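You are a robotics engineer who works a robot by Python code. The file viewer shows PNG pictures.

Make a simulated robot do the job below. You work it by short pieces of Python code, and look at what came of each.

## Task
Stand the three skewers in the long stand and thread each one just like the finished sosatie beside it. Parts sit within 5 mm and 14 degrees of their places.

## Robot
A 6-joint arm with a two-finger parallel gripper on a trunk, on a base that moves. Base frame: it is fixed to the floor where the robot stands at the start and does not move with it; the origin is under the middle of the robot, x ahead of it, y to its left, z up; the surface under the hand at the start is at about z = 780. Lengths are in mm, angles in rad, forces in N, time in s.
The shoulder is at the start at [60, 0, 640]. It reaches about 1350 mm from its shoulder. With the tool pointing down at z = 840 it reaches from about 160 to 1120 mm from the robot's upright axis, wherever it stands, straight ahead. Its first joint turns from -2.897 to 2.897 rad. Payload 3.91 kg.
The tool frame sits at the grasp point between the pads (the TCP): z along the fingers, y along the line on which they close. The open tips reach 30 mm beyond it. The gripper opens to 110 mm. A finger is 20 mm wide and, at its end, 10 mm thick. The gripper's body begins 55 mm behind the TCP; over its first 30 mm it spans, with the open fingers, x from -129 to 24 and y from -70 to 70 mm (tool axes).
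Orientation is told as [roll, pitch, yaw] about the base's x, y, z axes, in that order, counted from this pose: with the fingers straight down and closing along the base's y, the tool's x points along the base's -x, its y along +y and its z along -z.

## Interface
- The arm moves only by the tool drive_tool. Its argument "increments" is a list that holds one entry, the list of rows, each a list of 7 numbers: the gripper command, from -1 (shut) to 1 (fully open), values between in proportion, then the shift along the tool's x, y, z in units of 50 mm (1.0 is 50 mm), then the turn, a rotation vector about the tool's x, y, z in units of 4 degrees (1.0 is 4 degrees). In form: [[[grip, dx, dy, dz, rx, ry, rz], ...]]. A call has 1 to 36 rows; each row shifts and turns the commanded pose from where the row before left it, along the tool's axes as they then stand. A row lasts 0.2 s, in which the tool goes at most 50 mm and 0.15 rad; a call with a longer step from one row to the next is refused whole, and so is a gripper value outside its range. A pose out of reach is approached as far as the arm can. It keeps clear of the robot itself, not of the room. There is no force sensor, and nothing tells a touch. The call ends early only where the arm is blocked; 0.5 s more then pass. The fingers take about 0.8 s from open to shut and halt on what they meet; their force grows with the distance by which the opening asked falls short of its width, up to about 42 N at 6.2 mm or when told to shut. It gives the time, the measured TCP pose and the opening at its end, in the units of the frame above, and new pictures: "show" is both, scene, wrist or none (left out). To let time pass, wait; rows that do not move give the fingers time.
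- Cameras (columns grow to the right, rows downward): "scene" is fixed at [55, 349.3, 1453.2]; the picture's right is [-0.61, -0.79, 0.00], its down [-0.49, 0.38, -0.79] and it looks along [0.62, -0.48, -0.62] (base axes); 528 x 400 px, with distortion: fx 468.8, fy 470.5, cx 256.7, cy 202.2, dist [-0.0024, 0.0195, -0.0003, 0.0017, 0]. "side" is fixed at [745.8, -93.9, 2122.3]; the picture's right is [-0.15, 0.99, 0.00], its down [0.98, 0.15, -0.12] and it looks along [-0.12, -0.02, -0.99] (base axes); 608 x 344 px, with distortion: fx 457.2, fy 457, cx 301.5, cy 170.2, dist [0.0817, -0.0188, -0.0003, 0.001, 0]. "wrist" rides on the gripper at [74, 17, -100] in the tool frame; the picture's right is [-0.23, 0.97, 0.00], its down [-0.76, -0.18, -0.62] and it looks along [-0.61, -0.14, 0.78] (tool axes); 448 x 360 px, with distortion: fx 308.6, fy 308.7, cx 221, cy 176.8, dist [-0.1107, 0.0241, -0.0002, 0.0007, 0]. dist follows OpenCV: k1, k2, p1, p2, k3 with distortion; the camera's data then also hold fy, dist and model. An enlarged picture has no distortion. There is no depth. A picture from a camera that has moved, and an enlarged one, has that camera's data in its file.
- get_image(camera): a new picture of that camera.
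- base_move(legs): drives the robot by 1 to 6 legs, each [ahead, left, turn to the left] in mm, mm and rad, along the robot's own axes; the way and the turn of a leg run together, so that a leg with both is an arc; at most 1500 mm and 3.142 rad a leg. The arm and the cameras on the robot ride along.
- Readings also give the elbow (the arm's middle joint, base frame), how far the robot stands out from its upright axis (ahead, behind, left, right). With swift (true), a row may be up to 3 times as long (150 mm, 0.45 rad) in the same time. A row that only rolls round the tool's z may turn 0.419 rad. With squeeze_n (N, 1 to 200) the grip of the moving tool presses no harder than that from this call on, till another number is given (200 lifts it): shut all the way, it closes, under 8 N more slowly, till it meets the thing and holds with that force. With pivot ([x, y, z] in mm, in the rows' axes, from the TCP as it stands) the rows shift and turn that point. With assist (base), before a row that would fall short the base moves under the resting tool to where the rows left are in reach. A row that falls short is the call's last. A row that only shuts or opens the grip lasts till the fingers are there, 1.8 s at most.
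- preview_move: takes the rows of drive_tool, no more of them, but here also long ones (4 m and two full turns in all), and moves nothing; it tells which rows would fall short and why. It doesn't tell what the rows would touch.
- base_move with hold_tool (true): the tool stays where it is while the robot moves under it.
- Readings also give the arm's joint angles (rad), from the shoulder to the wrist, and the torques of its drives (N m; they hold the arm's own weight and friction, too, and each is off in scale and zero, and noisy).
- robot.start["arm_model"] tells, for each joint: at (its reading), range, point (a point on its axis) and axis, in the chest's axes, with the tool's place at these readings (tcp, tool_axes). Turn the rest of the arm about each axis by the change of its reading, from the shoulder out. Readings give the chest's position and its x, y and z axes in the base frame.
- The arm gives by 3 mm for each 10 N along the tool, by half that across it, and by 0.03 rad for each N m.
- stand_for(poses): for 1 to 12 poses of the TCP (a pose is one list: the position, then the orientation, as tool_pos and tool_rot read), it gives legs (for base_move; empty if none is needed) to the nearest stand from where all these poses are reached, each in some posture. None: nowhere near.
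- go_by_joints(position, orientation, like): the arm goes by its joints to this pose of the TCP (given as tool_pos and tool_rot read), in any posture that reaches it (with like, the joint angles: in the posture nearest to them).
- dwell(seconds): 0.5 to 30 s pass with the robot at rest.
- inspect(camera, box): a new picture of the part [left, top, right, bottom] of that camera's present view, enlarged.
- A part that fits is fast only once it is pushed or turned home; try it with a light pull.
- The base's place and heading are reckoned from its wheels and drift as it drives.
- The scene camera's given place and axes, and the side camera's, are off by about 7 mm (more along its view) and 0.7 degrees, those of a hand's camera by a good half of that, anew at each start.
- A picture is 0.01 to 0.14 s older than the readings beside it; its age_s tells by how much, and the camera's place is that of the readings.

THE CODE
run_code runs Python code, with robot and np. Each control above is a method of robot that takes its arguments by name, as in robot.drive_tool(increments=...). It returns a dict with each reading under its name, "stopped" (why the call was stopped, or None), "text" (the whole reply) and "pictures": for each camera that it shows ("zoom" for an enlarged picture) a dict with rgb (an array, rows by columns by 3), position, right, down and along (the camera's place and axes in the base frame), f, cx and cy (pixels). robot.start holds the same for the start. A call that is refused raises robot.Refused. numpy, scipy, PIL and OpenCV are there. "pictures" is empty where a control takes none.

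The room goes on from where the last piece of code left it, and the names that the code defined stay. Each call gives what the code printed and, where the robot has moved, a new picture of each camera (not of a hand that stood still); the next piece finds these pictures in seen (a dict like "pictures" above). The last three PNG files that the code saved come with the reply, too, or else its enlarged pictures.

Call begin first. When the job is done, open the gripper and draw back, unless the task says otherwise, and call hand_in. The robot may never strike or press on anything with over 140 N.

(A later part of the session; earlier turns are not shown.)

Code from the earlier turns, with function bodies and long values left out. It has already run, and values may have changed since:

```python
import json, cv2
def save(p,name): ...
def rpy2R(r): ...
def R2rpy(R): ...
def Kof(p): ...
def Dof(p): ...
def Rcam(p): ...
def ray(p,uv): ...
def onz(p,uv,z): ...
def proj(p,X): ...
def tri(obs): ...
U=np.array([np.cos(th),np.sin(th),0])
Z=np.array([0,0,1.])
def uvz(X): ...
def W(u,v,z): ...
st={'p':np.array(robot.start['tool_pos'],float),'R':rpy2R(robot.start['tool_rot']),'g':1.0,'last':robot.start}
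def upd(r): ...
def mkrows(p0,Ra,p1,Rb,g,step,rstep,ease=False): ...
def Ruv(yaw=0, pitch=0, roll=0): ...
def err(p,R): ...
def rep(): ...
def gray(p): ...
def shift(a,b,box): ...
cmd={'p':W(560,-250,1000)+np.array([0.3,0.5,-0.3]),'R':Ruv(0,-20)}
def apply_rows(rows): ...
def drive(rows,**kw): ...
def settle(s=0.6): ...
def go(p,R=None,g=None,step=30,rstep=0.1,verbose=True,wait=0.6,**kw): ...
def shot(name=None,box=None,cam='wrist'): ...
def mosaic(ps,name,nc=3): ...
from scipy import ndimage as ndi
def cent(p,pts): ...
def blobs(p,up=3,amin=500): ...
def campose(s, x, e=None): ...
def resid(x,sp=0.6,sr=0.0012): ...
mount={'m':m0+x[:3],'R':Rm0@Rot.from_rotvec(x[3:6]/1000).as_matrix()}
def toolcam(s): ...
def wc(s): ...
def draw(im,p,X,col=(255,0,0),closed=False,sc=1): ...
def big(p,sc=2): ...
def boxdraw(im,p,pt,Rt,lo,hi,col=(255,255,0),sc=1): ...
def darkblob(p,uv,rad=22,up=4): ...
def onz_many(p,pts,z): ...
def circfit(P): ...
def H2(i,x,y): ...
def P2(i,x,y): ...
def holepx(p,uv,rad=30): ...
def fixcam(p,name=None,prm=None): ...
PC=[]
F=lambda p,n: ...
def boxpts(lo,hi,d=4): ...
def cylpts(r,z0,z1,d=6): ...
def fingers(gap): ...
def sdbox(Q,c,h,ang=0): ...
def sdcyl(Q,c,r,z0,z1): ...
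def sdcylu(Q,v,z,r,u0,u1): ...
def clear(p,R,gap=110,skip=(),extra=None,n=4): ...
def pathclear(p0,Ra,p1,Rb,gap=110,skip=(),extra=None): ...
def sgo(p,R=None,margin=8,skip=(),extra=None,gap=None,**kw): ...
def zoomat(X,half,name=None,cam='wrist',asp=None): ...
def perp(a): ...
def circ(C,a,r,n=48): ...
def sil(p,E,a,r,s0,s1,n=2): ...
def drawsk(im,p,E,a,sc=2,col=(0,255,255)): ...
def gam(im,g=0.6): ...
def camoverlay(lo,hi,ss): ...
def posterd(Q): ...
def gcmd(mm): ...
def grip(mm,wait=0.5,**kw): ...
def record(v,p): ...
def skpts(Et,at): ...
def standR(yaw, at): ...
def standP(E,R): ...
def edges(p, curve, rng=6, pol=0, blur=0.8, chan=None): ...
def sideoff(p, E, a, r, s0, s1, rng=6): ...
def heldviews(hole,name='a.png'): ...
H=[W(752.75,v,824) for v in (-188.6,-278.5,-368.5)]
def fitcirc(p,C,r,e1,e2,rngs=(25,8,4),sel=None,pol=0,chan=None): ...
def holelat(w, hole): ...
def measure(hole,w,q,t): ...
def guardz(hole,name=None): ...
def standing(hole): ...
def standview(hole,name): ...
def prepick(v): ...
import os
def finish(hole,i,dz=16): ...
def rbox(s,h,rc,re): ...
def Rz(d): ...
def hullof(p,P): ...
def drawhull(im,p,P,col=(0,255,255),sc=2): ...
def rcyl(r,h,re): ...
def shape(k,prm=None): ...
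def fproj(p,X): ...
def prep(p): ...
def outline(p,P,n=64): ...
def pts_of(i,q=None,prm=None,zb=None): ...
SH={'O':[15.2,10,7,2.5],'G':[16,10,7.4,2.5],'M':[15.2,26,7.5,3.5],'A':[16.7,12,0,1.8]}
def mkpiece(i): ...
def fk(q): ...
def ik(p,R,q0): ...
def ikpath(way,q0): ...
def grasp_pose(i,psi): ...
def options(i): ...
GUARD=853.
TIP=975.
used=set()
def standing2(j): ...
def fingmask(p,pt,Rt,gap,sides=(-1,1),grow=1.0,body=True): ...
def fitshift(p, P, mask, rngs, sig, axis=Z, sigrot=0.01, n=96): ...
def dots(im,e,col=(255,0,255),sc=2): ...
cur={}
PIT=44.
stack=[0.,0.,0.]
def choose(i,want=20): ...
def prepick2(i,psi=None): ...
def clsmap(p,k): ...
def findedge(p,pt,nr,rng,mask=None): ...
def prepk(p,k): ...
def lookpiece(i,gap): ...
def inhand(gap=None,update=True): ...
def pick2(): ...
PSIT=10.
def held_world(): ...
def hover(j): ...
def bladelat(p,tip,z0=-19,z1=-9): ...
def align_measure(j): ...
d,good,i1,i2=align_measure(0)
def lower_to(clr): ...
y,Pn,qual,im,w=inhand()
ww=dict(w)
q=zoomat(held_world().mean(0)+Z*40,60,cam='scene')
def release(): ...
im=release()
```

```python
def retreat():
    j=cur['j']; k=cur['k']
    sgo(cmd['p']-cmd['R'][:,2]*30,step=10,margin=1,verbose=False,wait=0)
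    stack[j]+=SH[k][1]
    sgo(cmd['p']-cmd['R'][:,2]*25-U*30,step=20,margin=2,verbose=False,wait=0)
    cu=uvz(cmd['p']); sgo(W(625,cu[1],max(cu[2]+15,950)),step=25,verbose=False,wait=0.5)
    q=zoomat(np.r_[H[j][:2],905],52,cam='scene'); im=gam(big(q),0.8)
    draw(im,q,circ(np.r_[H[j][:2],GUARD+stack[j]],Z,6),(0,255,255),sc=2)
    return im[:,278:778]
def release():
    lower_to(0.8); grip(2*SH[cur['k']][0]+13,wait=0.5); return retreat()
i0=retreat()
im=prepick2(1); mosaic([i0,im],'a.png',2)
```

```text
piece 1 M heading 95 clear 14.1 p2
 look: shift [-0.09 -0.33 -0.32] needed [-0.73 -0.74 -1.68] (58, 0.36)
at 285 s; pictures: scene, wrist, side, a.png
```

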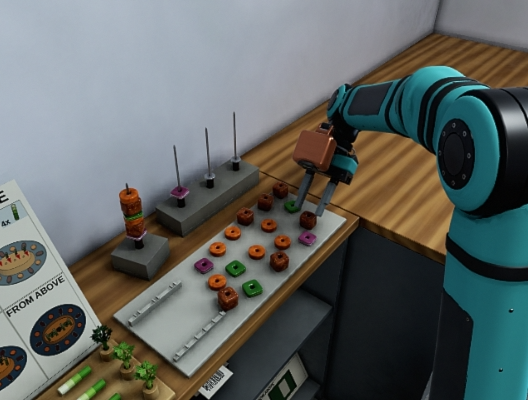

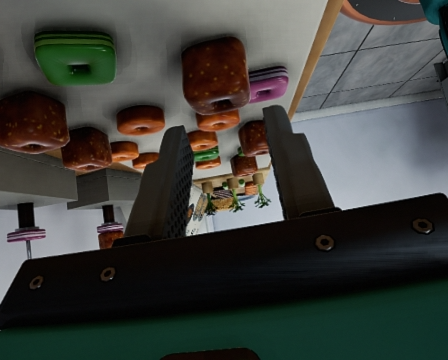

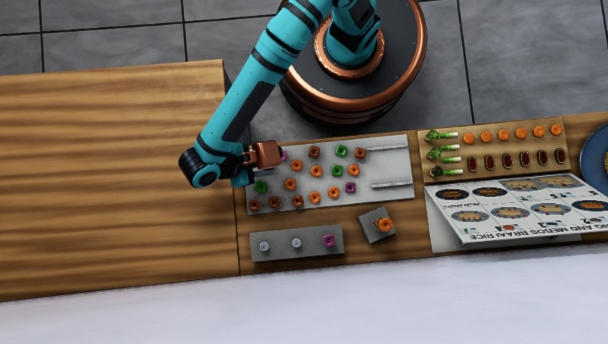

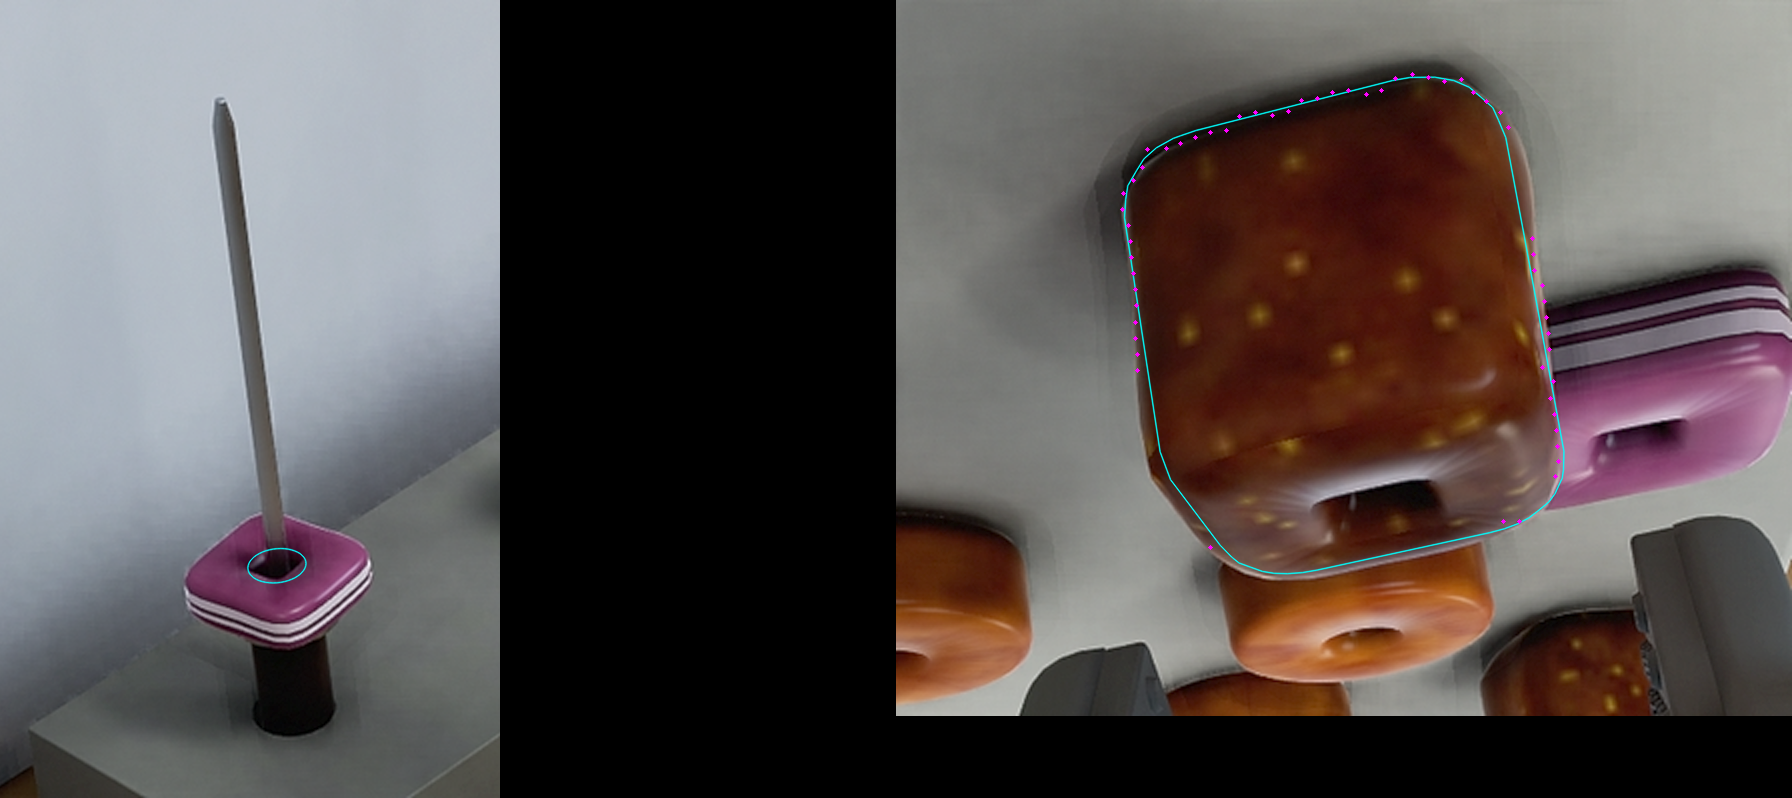

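```python
def align(j,tol=0.7):
    for it in range(4):
        d,good,i1,i2=align_measure(j)
        if not good or np.linalg.norm(d)>7: return False,i1,i2
        if np.linalg.norm(d)<tol or (it>=2 and np.linalg.norm(d)<1.1): return True,i1,i2
        go(cmd['p']-d*0.85,wait=0.9,verbose=False)
    return False,i1,i2
ih=pick2()
hover(0); ok,i1,i2=align(0); print(ok); mosaic([ih[60:660,150:750],i1,i2],'a.png',3)
```

```text
grip 0 gap 30.6 t 288.2
 in hand: shift (fwd,left,up) [0.33 0.   1.04] tilt 0.1 (14, 0.04) gap 30.6
 align: wrist lat -0.98 (blade 4.2 wide, tip dz -0.2) (42, 0.04) hand [0.1  0.28 1.03] tilt 0.4 | scene lat -1.17 (blade at 0.5, 4.3 wide) (34, 0.14) | offset [0.6  1.02 0.  ]
 align: wrist lat -0.79 (blade 4.2 wide, tip dz -0.9) (42, 0.05) hand [0.1  0.29 1.03] tilt 0.4 | scene lat -0.77 (blade at 0.6, 4.2 wide) (38, 0.17) | offset [0.23 0.81 0.  ]
 align: wrist lat 0.26 (blade 4.2 wide, tip dz -1.7) (42, 0.04) hand [0.11 0.27 1.03] tilt 0.3 | scene lat -0.04 (blade at 0.6, 4.2 wide) (38, 0.17) | offset [ 0.36 -0.24  0.  ]
True
at 303 s; pictures: scene, wrist, side, a.png
```

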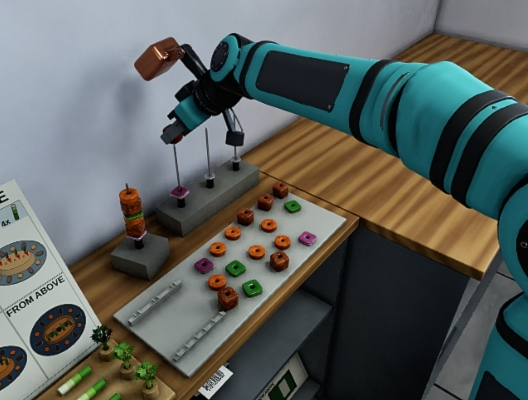

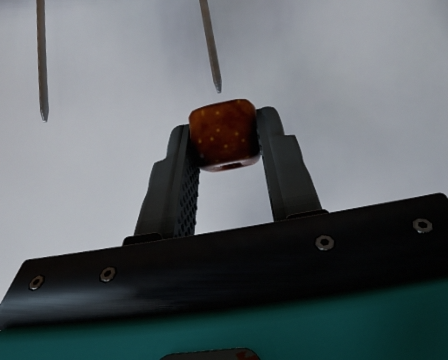

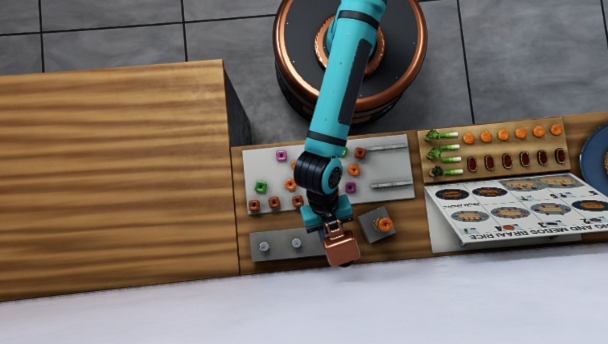

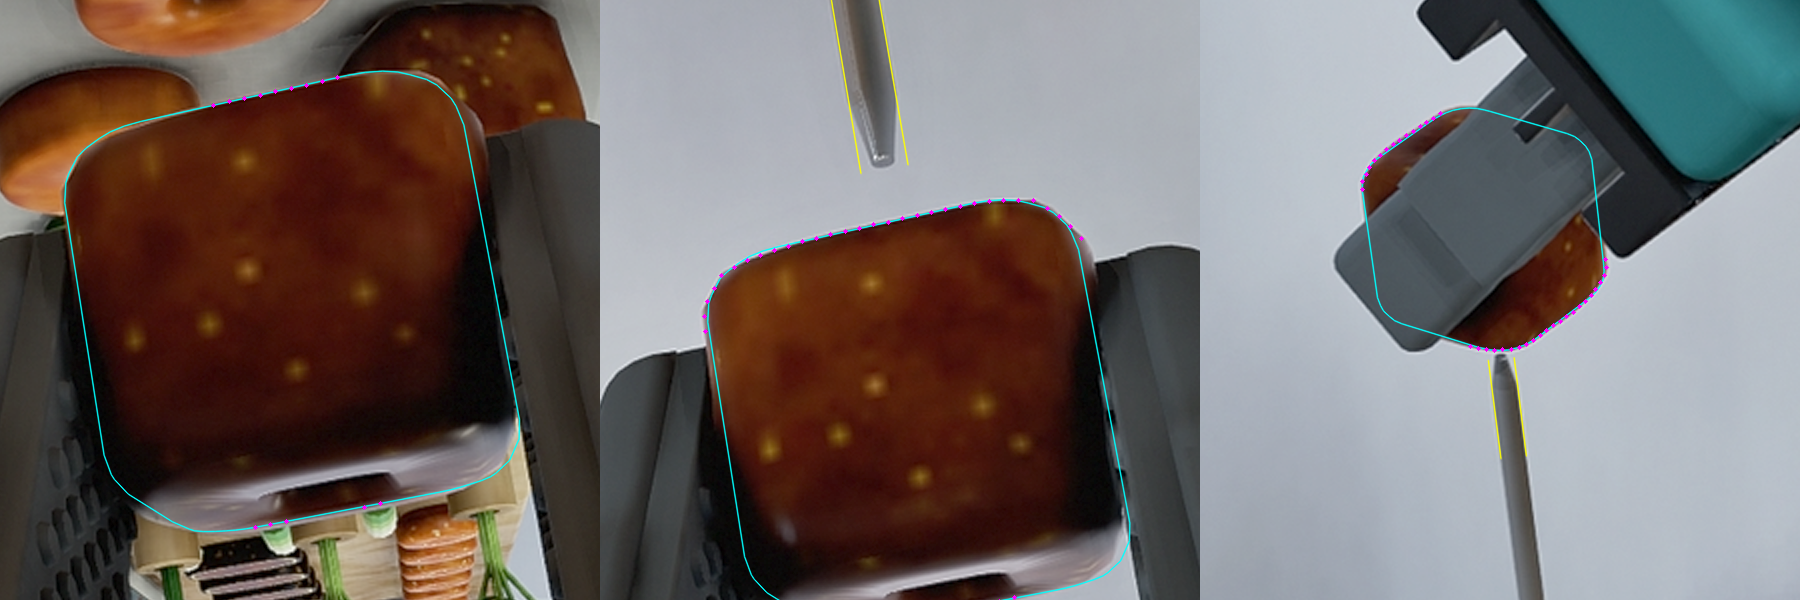

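```python
def thread():
    k=cur['k']; y0=cur['yh']; j=cur['j']
    def chk():
        y,Pn,qual,im,w=inhand()
        if qual[0]<15 or abs(((y-y0)[:3]@cur['B'])[2])>1.2 or abs(y[3]-y0[3])>3.5:
            save(im,'err.png'); raise RuntimeError('piece moved in hand')
        return im
    room=held_world()[:,2].min()-(GUARD+stack[j]+cur['dz'])
    sgo(cmd['p']-Z*19,step=3,margin=2,verbose=False); im=chk()
    if room-19>14: lower_to(4); im=chk()
    return im[60:660,150:750]
it_=thread(); ir=release()
im=prepick2(8); mosaic([it_,ir[100:700],im[60:660,150:750]],'a.png',3)
```

```text
in hand: shift (fwd,left,up) [0.1  0.27 1.04] tilt 0.4 (43, 0.04) gap 30.6
 in hand: shift (fwd,left,up) [-0.24  0.21 -2.18] tilt 2.2 (42, 0.13) gap 30.6
Traceback (most recent call last):
  File "code61", line 13, in <module>
    it_=thread(); ir=release()
  File "code61", line 11, in thread
    if room-19>14: lower_to(4); im=chk()
                                   ~~~^^
  File "code61", line 7, in chk
    save(im,'err.png'); raise RuntimeError('piece moved in hand')
                        ^^^^^^^^^^^^^^^^^^^^^^^^^^^^^^^^^^^^^^^^^
RuntimeError: piece moved in hand
at 309 s; pictures: scene, wrist, side, err.png
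```

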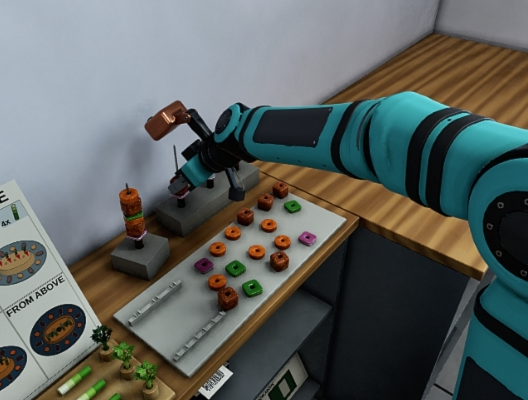

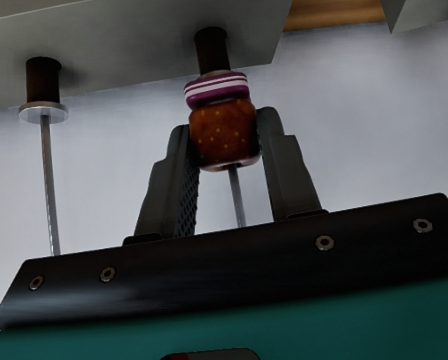

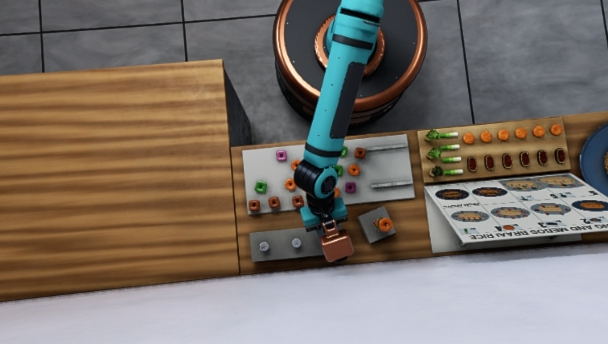

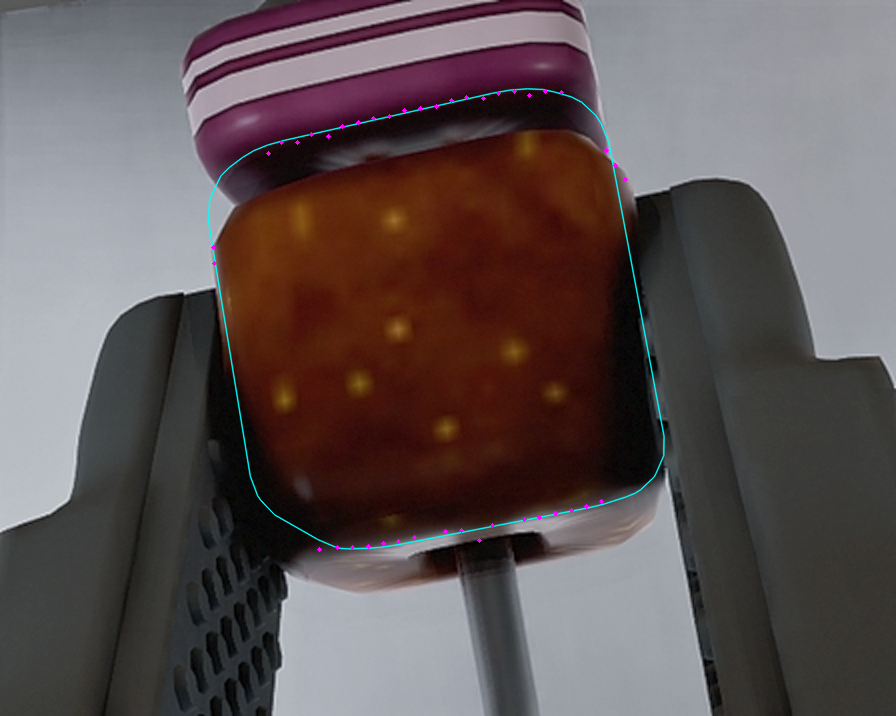

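```python
def thread():
    k=cur['k']; y0=cur['yh']; j=cur['j']
    def chk():
        y,Pn,qual,im,w=inhand()
        if qual[0]<15 or abs(((y-y0)[:3]@cur['B'])[2])>1.2 or abs(y[3]-y0[3])>3.5:
            save(im,'err.png'); raise RuntimeError('piece moved in hand')
        return im
    room=held_world()[:,2].min()-(GUARD+stack[j]+cur['dz'])
    sgo(cmd['p']-Z*19,step=3,margin=2,verbose=False); im=chk()
    if room-19>24: lower_to(14); im=chk()
    return im[60:660,150:750]
def release():
    lower_to(0.8); w=zoomat(held_world().mean(0),80); cur['low']=gam(big(w),0.75)[60:660,150:750]
    grip(2*SH[cur['k']][0]+13,wait=0.5); return retreat()[100:700]
ir=release(); lo=cur['low']
im=prepick2(8); mosaic([lo,ir,im[60:660,150:750]],'a.png',3); os.remove('err.png')
```

```text
grip 43.4 gap 43.2 t 310.9
piece 8 A heading 15 clear 11.8 p7
 look: shift [-0.52 -0.06 -0.39] needed [-1.91 -0.63 -1.48] (77, 0.19)
at 320 s; pictures: scene, wrist, side, a.png
```

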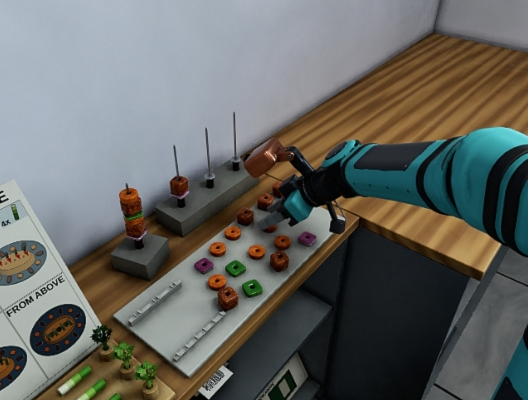

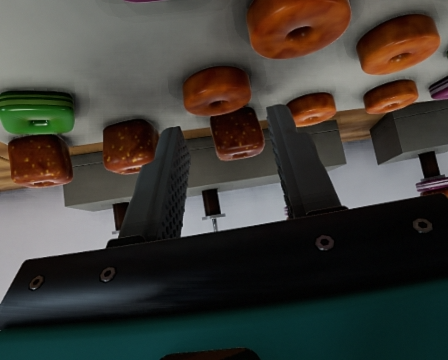

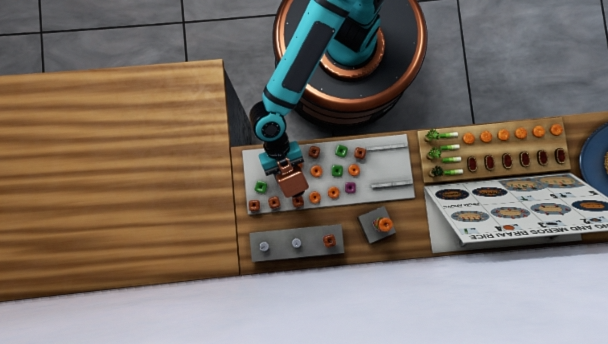

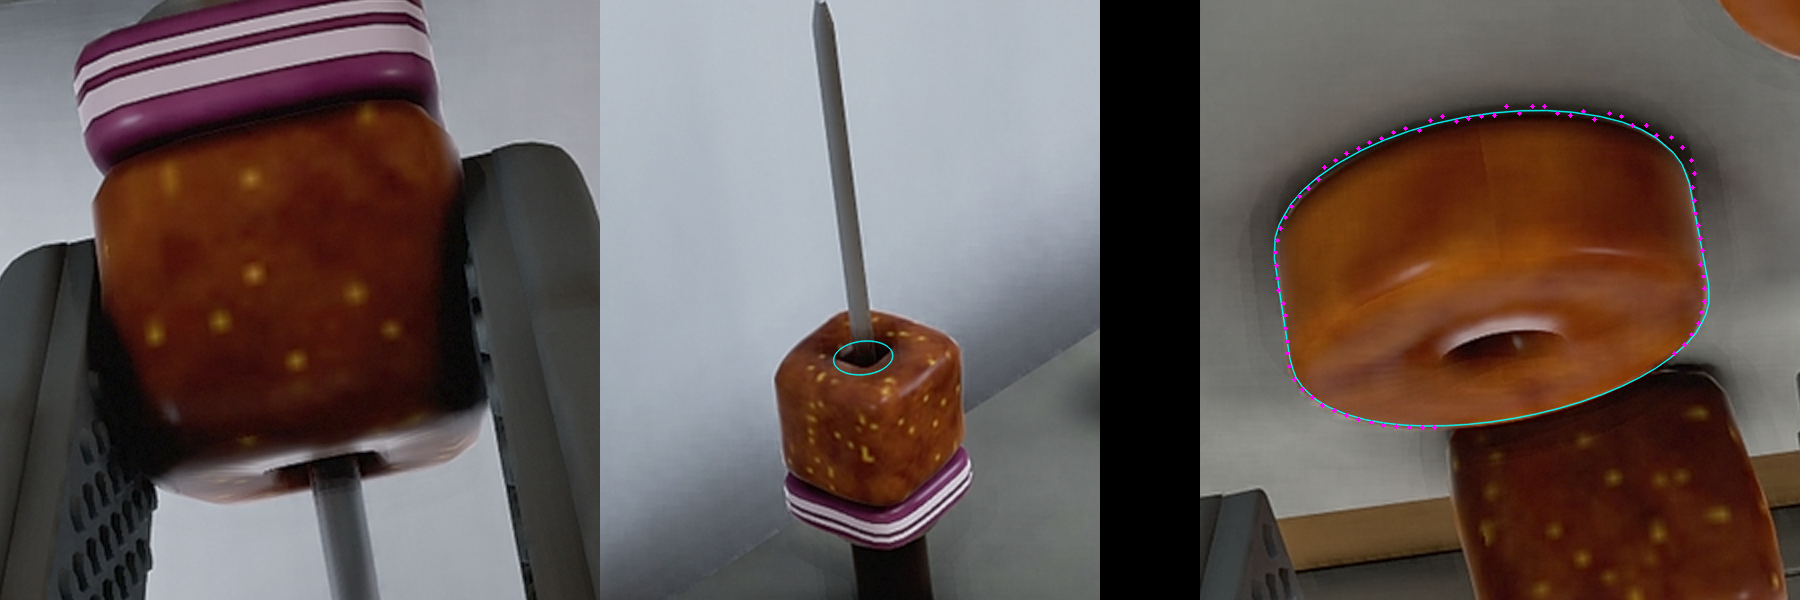

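```python
ih=pick2()
hover(0); ok,i1,i2=align(0); print(ok); mosaic([ih[60:660,150:750],i1,i2],'a.png',3)
```

```text
grip 0 gap 32.9 t 323.2
 in hand: shift (fwd,left,up) [0.1  0.28 0.2 ] tilt -0.2 (67, 0.06) gap 32.9
 align: wrist lat -1.49 (blade 4.2 wide, tip dz -1.4) (64, 0.08) hand [0.34 0.27 0.01] tilt 0.8 | scene lat -1.18 (blade at 0.5, 4.3 wide) (29, 0.08) | offset [0.05 1.5  0.  ]
 align: wrist lat -0.48 (blade 4.2 wide, tip dz -1.1) (64, 0.07) hand [0.34 0.27 0.01] tilt 0.9 | scene lat -0.51 (blade at 0.5, 4.3 wide) (30, 0.09) | offset [0.2 0.5 0. ]
True
at 334 s; pictures: scene, wrist, side, a.png
```

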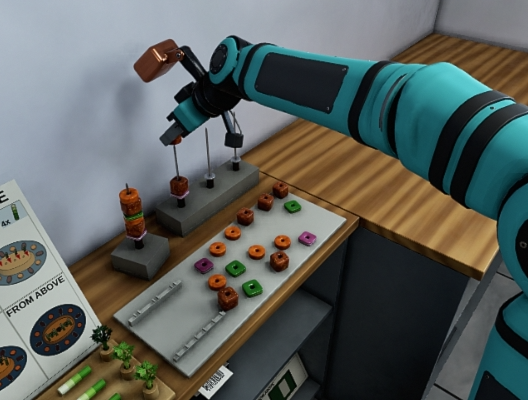

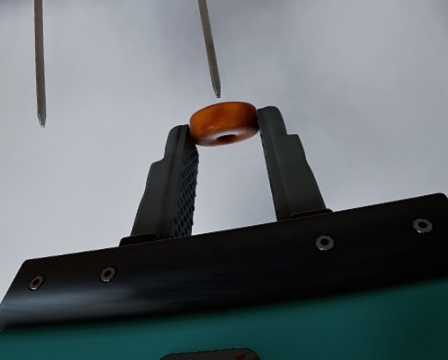

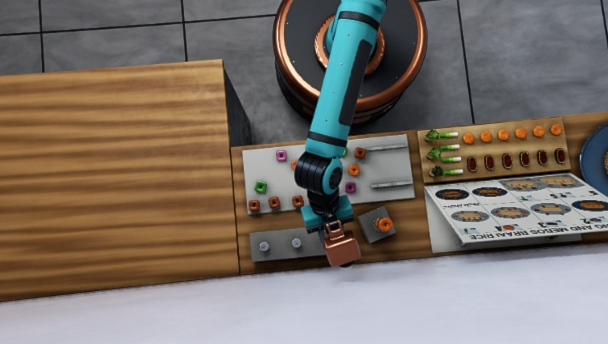

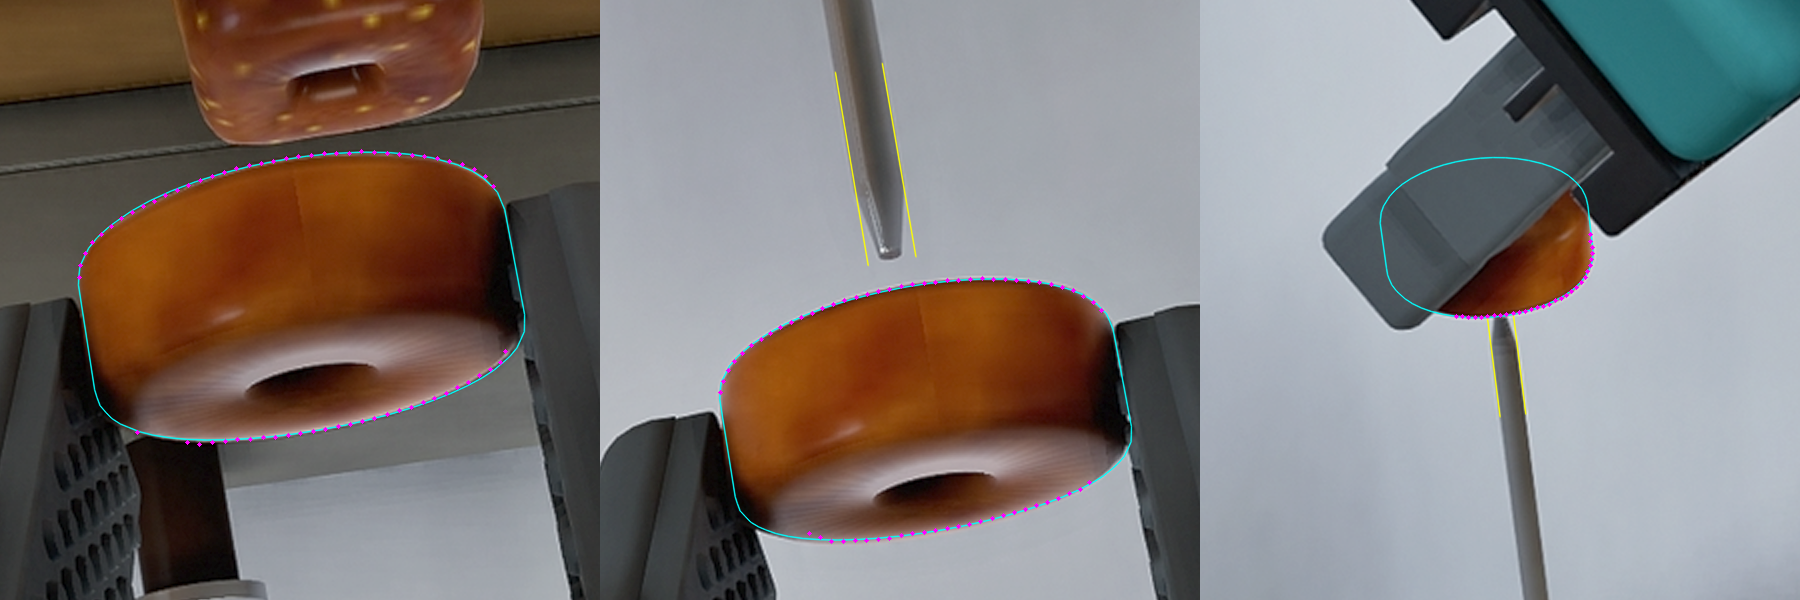

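```python
BIAS={0:W(1.2,0.6,1.0),1:W(1.2,0.6,1.0),2:W(1.2,0.6,1.0)}
def hover(j):
    k=cur['k']; R=Ruv(PSIT,PIT); cur['j']=j; cur['tip']=np.r_[H[j][:2],TIP]; Ct=cur['Pt'].mean(0); ex=cur['Pt'][::5]
    P=cur['tip']+Z*(8.5+SH[k][1]/2)-R@Ct-BIAS[j]; Pu=uvz(P); cu=uvz(cmd['p'])
    sgo(W(min(cu[0],590),cu[1],950),wait=0,verbose=False,extra=ex,step=25)
    sgo(W(630,Pu[1],Pu[2]+20),R,wait=0,verbose=False,extra=ex,step=25,rstep=0.08)
    sgo(P+Z*15,R,wait=0,verbose=False,extra=ex,step=20)
    sgo(P,R,verbose=False,extra=ex,step=8,margin=5,wait=0.9)
def small(im): return cv2.resize(im,None,fx=0.55,fy=0.55,interpolation=cv2.INTER_AREA)
crop=lambda im:im[60:660,150:750]
ORDER='OMAGMA'; done=[[0,1],[],[]]
def cycle(i,j,psi=None,name='a.png'):
    assert PC[i][0]==ORDER[len(done[j])] and i not in used
    ims=[]
    try:
        ims.append(crop(prepick2(i,psi)))
        if cur['qual'][0]<40 or cur['qual'][1]>0.55 or np.linalg.norm(cur['d'])>4.2: raise RuntimeError('piece not as expected')
        ims.append(crop(pick2()))
        if abs(st['last']['finger_gap']-2*SH[cur['k']][0])>2.5: raise RuntimeError('odd grip')
        hover(j); ok,i1,i2=align(j); ims+=[i1,i2]
        if not ok: raise RuntimeError('not aligned')
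        thread(); ir=release(); ims+=[cur['low'],ir]; done[j].append(i)
    finally:
        if ims: mosaic([small(a) for a in ims],name,6)
thread(); ir=release(); done[0].append(8); mosaic([small(cur['low']),small(ir)],'a.png',2)
cycle(13,0,name='b.png')
```

```text
in hand: shift (fwd,left,up) [0.34 0.27 0.08] tilt 0.6 (66, 0.04) gap 32.9
 in hand: shift (fwd,left,up) [0.35 0.28 0.06] tilt 0.6 (61, 0.07) gap 32.9
grip 46.4 gap 47.1 t 341.8
piece 13 G heading 67 clear 11.7 p14
 look: shift [-1.37 -1.   -0.24] needed [-2.21 -0.81 -1.47] (94, 0.26)
grip 0 gap 31.3 t 355.1
 in hand: shift (fwd,left,up) [0.24 0.61 0.7 ] tilt 0.1 (69, 0.12) gap 31.3
 align: wrist lat -0.70 (blade 4.2 wide, tip dz -1.0) (59, 0.09) hand [0.25 0.56 0.39] tilt 1.1 | scene lat -1.31 (blade at 0.4, 4.2 wide) (28, 0.15) | offset [1.11 0.78 0.  ]
 align: wrist lat -0.49 (blade 4.1 wide, tip dz -0.9) (59, 0.09) hand [0.25 0.56 0.4 ] tilt 1.1 | scene lat -0.80 (blade at 0.4, 4.2 wide) (28, 0.16) | offset [0.61 0.54 0.  ]
 align: wrist lat 0.30 (blade 4.2 wide, tip dz -1.2) (59, 0.08) hand [0.25 0.56 0.39] tilt 1.2 | scene lat 0.65 (blade at 0.4, 4.2 wide) (28, 0.13) | offset [-0.6  -0.34  0.  ]
 in hand: shift (fwd,left,up) [0.28 0.59 0.41] tilt 1.0 (62, 0.08) gap 31.3
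 in hand: shift (fwd,left,up) [0.28 0.59 0.33] tilt 1.4 (61, 0.12) gap 31.3
grip 45 gap 44.7 t 376.6
Traceback (most recent call last):
  File "code64", line 23, in cycle
    thread(); ir=release(); ims+=[cur['low'],ir]; done[j].append(i)
                 ~~~~~~~^^
  File "code62", line 15, in release
    grip(2*SH[cur['k']][0]+13,wait=0.5); return retreat()[100:700]
                                                ~~~~~~~^^
  File "code59", line 4, in retreat
    sgo(cmd['p']-cmd['R'][:,2]*30,step=10,margin=1,verbose=False,wait=0)
    ~~~^^^^^^^^^^^^^^^^^^^^^^^^^^^^^^^^^^^^^^^^^^^^^^^^^^^^^^^^^^^^^^^^^
  File "code21", line 57, in sgo
    if c[0]<margin: raise RuntimeError('too close %s'%(c,))
                    ^^^^^^^^^^^^^^^^^^^^^^^^^^^^^^^^^^^^^^^
RuntimeError: too close (0.9, 'fing', 'st0', np.float64(0.0))
at 377 s; pictures: scene, wrist, side, a.png, b.png
```

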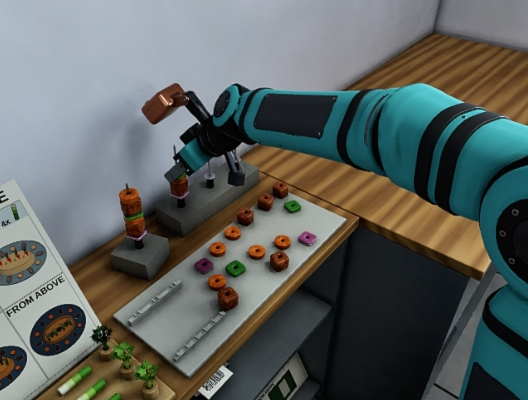

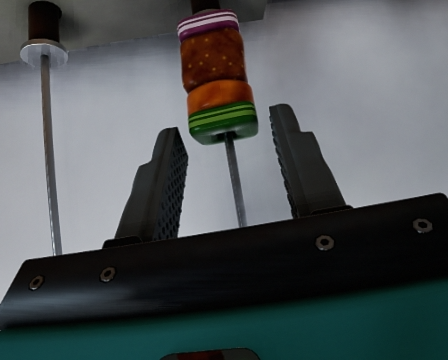

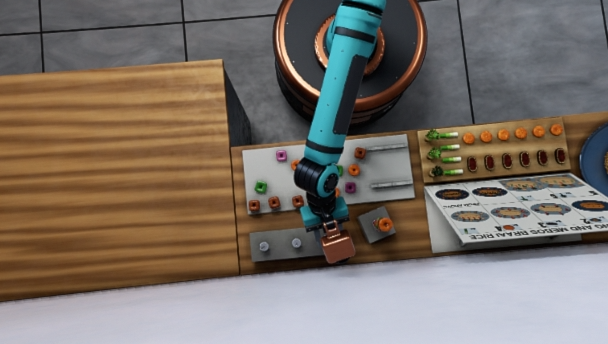

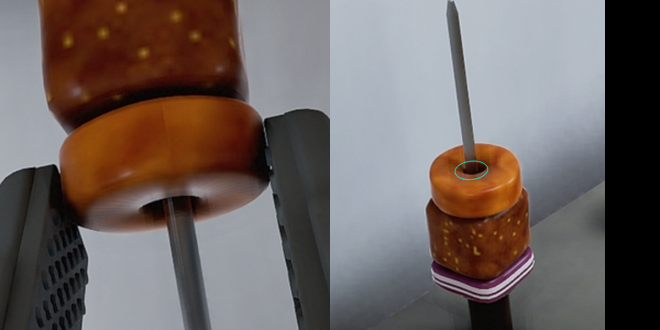

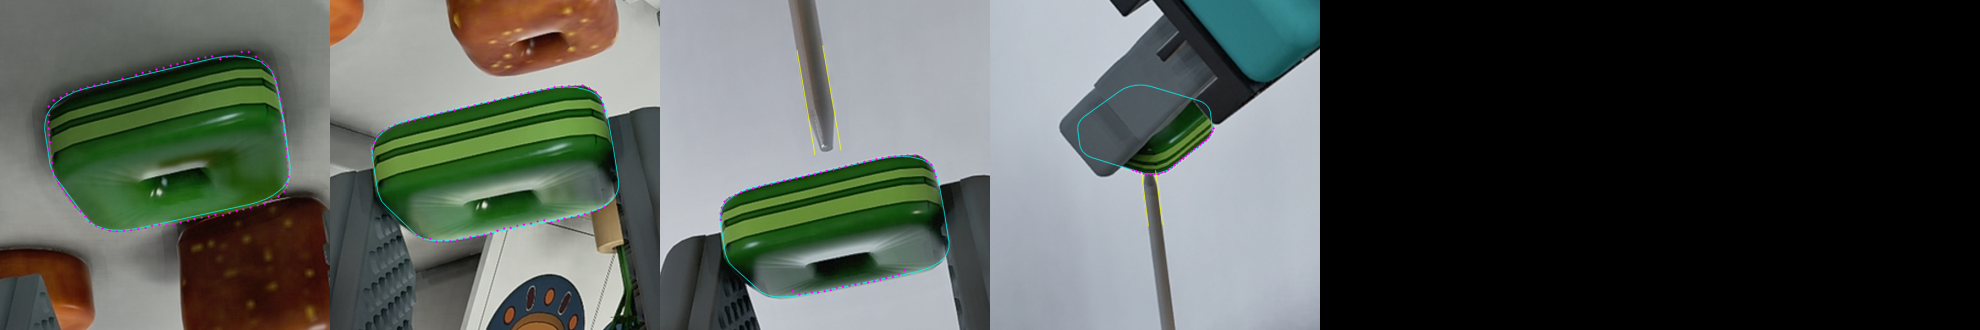

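```python
def retreat():
    j=cur['j']; k=cur['k']
    sgo(cmd['p']-cmd['R'][:,2]*30,step=10,margin=-1.5,verbose=False,wait=0)
    stack[j]+=SH[k][1]
    sgo(cmd['p']-cmd['R'][:,2]*25-U*30,step=20,margin=1,verbose=False,wait=0)
    cu=uvz(cmd['p']); sgo(W(625,cu[1],max(cu[2]+15,950)),step=25,verbose=False,wait=0.5)
    q=zoomat(np.r_[H[j][:2],905],56,cam='scene'); im=gam(big(q),0.8)
    draw(im,q,circ(np.r_[H[j][:2],GUARD+stack[j]],Z,6),(0,255,255),sc=2)
    return im[:,228:828]
retreat(); done[0].append(13)
cycle(12,0)
```

```text
piece 12 M heading 69 clear 8.7 p9
 look: shift [-0.59  0.15  0.21] needed [-1.22 -0.46 -0.59] (81, 0.16)
grip 0 gap 30.6 t 390.3
 in hand: shift (fwd,left,up) [ 0.41 -0.55  0.46] tilt 0.9 (38, 0.14) gap 30.6
 align: wrist lat 1.01 (blade 4.1 wide, tip dz -1.9) (43, 0.09) hand [ 0.65 -0.72  0.14] tilt 1.1 | scene lat 0.46 (blade at 0.5, 4.3 wide) (36, 0.16) | offset [ 0.46 -0.98  0.  ]
 align: wrist lat 0.98 (blade 4.2 wide, tip dz -2.0) (43, 0.11) hand [ 0.65 -0.71  0.13] tilt 1.1 | scene lat 0.46 (blade at 0.4, 4.2 wide) (35, 0.17) | offset [ 0.44 -0.95  0.  ]
 align: wrist lat -1.01 (blade 4.1 wide, tip dz -1.5) (43, 0.09) hand [ 0.65 -0.72  0.14] tilt 1.1 | scene lat -0.50 (blade at 0.4, 4.3 wide) (34, 0.16) | offset [-0.41  0.99  0.  ]
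 in hand: shift (fwd,left,up) [ 0.68 -0.72  0.13] tilt 1.2 (46, 0.11) gap 30.6
 in hand: shift (fwd,left,up) [ 0.67 -0.75  0.14] tilt 1.0 (40, 0.15) gap 30.6
grip 43.4 gap 43.4 t 410.3
at 414 s; pictures: scene, wrist, side, a.png
```

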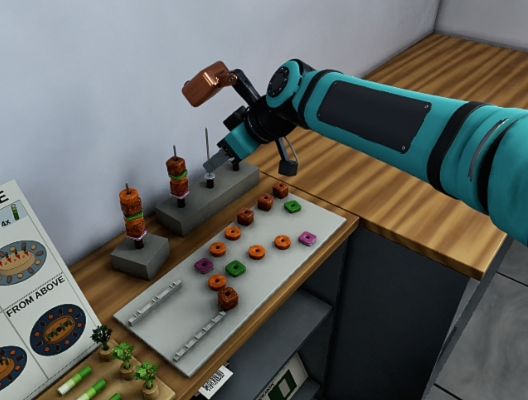

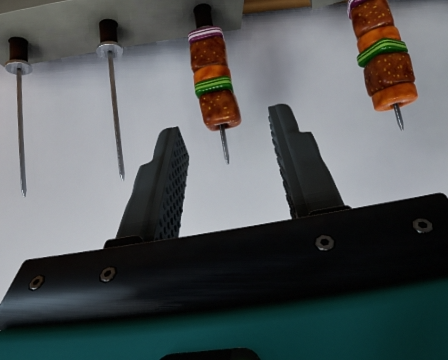

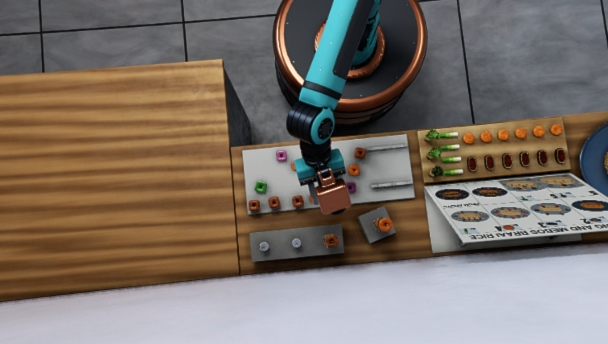

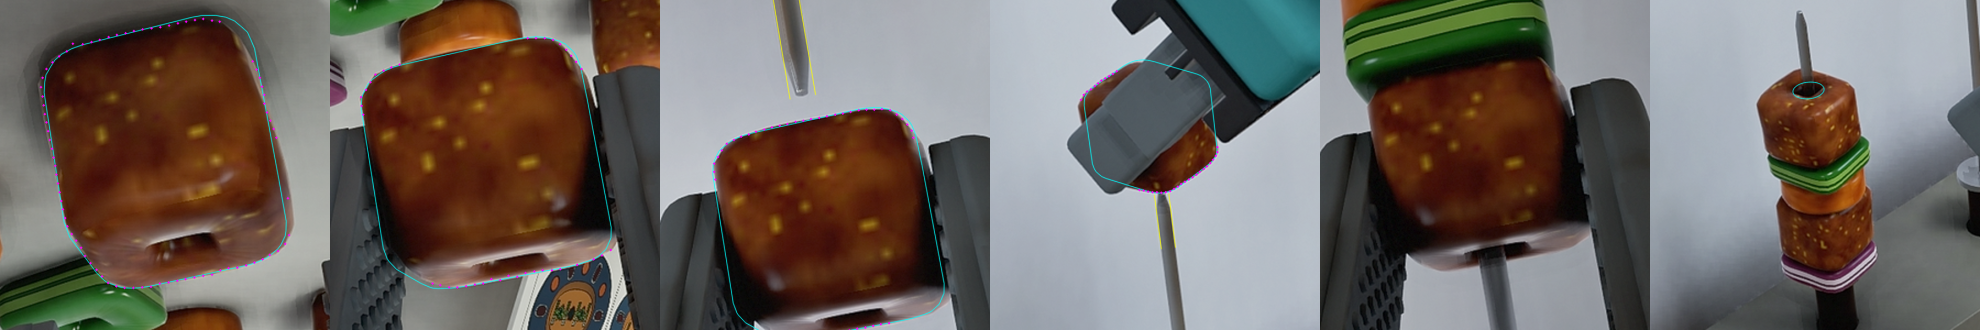

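```python
cycle(7,0,name='a.png')
cycle(6,1,name='b.png')
```

```text
piece 7 A heading 15 clear 10.6 p6
 look: shift [-0.72  0.61  0.28] needed [-1.72  0.52 -0.28] (94, 0.12)
grip 0 gap 32.6 t 422.8
 in hand: shift (fwd,left,up) [-0.23  0.2  -0.72] tilt -0.0 (34, 0.05) gap 32.6
 align: wrist lat -0.38 (blade 4.2 wide, tip dz -1.9) (65, 0.06) hand [-0.23  0.6  -0.81] tilt 1.1 | scene lat -0.25 (blade at 0.4, 4.3 wide) (32, 0.02) | offset [-0.07  0.38  0.  ]
 in hand: shift (fwd,left,up) [-0.27  0.62 -0.74] tilt 0.9 (66, 0.07) gap 32.6
 in hand: shift (fwd,left,up) [-0.28  0.61 -0.72] tilt 0.8 (61, 0.07) gap 32.6
grip 46.4 gap 46.9 t 438.4
piece 6 O heading 0 clear 63.9 p9
 look: shift [-1.14  0.48  0.72] needed [-2.29 -0.07  0.09] (92, 0.17)
grip 0 gap 30.4 t 450.9
 in hand: shift (fwd,left,up) [-0.4  -0.61 -0.34] tilt -0.4 (70, 0.11) gap 30.4
 align: wrist lat 0.93 (blade 4.2 wide, tip dz -1.4) (69, 0.05) hand [-0.35 -0.41 -0.49] tilt 0.4 | scene lat -0.69 (blade at 1.0, 4.3 wide) (34, 0.1) | offset [ 1.82 -0.8   0.  ]
 align: wrist lat -0.17 (blade 4.2 wide, tip dz -1.9) (69, 0.04) hand [-0.35 -0.4  -0.48] tilt 0.4 | scene lat -0.19 (blade at 1.0, 4.3 wide) (33, 0.11) | offset [0.09 0.18 0.  ]
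 in hand: shift (fwd,left,up) [-0.36 -0.41 -0.42] tilt 0.1 (69, 0.04) gap 30.4
 in hand: shift (fwd,left,up) [-0.36 -0.38 -0.47] tilt 0.3 (68, 0.08) gap 30.4
grip 43.4 gap 43.7 t 470.3
at 475 s; pictures: scene, wrist, side, a.png, b.png
```

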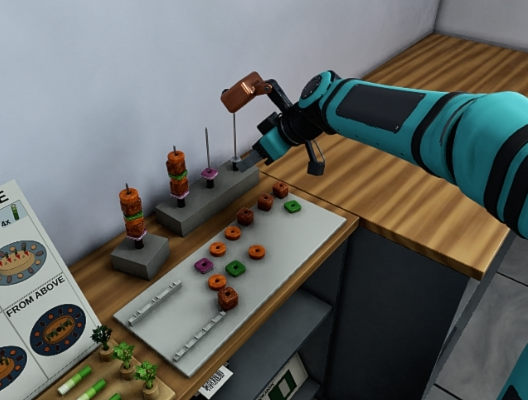

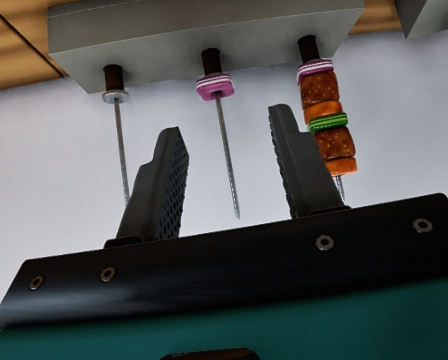

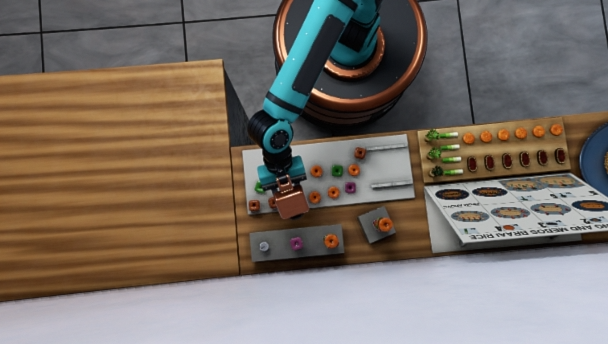

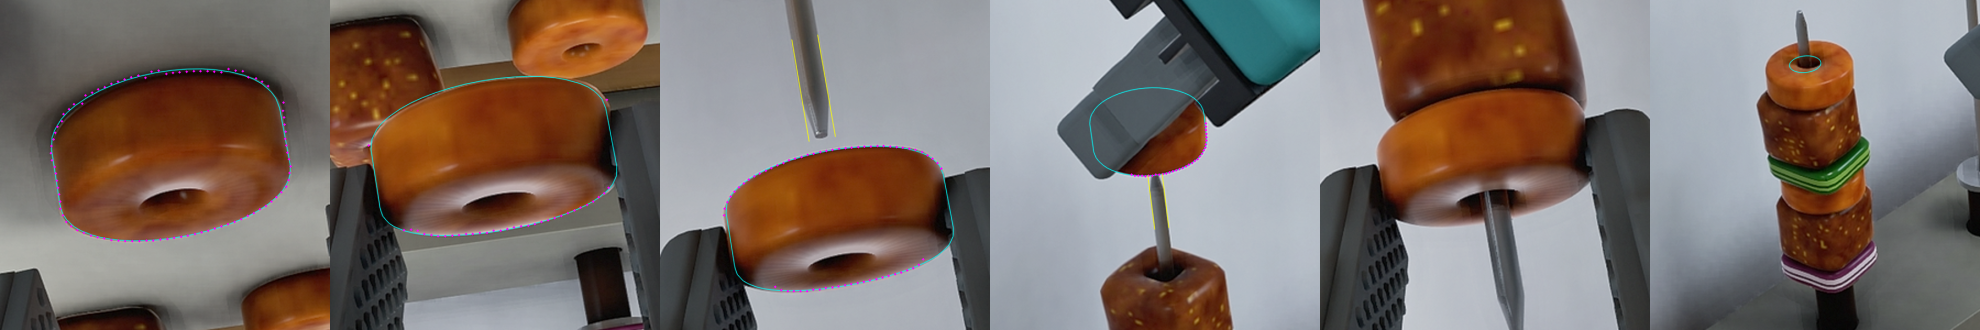

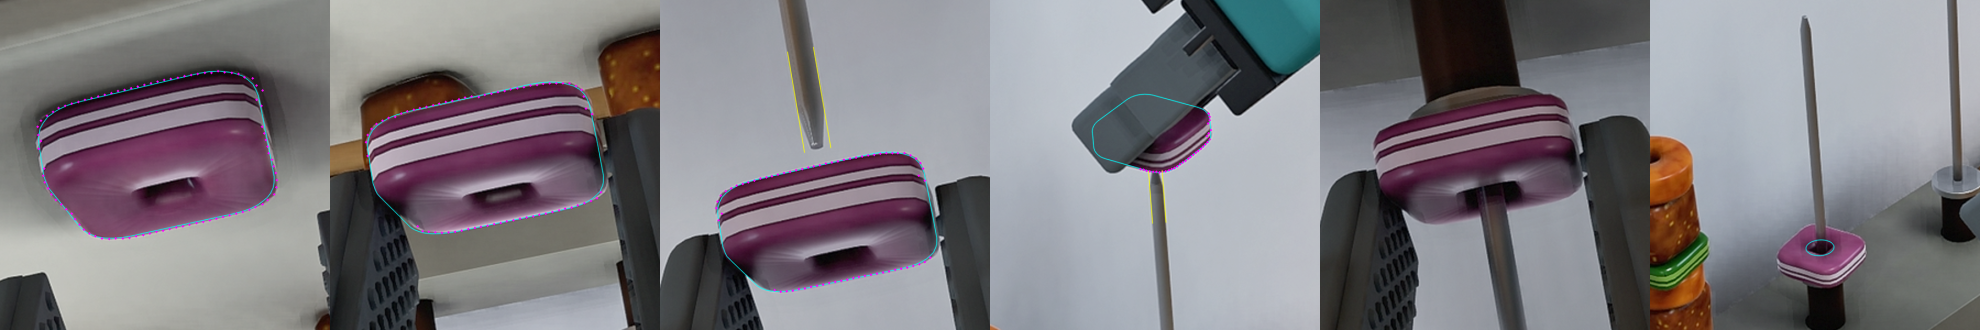

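```python
cycle(4,1,name='a.png')
cycle(9,1,name='b.png')
```

```text
piece 4 M heading 11 clear 5.7 p3
 look: shift [ 0.04  0.89 -0.22] needed [-1.76  1.28 -2.27] (75, 0.12)
grip 0 gap 30.4 t 483.4
 in hand: shift (fwd,left,up) [0.57 0.57 0.08] tilt 0.3 (47, 0.11) gap 30.4
 align: wrist lat -0.15 (blade 4.2 wide, tip dz -3.0) (43, 0.12) hand [0.54 0.36 0.07] tilt 0.2 | scene lat -0.21 (blade at 1.0, 4.3 wide) (41, 0.17) | offset [0.14 0.16 0.  ]
 in hand: shift (fwd,left,up) [0.54 0.31 0.09] tilt 0.2 (44, 0.1) gap 30.4
 in hand: shift (fwd,left,up) [0.55 0.37 0.09] tilt 0.2 (38, 0.15) gap 30.4
grip 43.4 gap 43.2 t 501.2
piece 9 A heading 15 clear 12.2 p14
 look: shift [-1.06  0.56 -0.56] needed [-2.5   0.91 -2.26] (96, 0.1)
grip 0 gap 32.9 t 513.3
 in hand: shift (fwd,left,up) [-0.18  0.   -0.87] tilt 0.1 (45, 0.08) gap 32.9
 align: wrist lat 1.07 (blade 4.2 wide, tip dz -3.9) (67, 0.08) hand [-0.21  0.14 -0.92] tilt 1.4 | scene lat -0.22 (blade at 0.9, 4.3 wide) (29, 0.09) | offset [ 1.32 -0.98  0.  ]
 align: wrist lat -0.02 (blade 4.2 wide, tip dz -3.2) (68, 0.08) hand [-0.21  0.14 -0.93] tilt 1.4 | scene lat 0.35 (blade at 0.9, 4.3 wide) (31, 0.08) | offset [-0.49 -0.01  0.  ]
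 in hand: shift (fwd,left,up) [-0.23  0.17 -0.83] tilt 0.9 (65, 0.08) gap 32.9
 in hand: shift (fwd,left,up) [-0.22  0.19 -0.87] tilt 1.1 (64, 0.09) gap 32.9
grip 46.4 gap 46.8 t 531.3
at 535 s; pictures: scene, wrist, side, a.png, b.png
```

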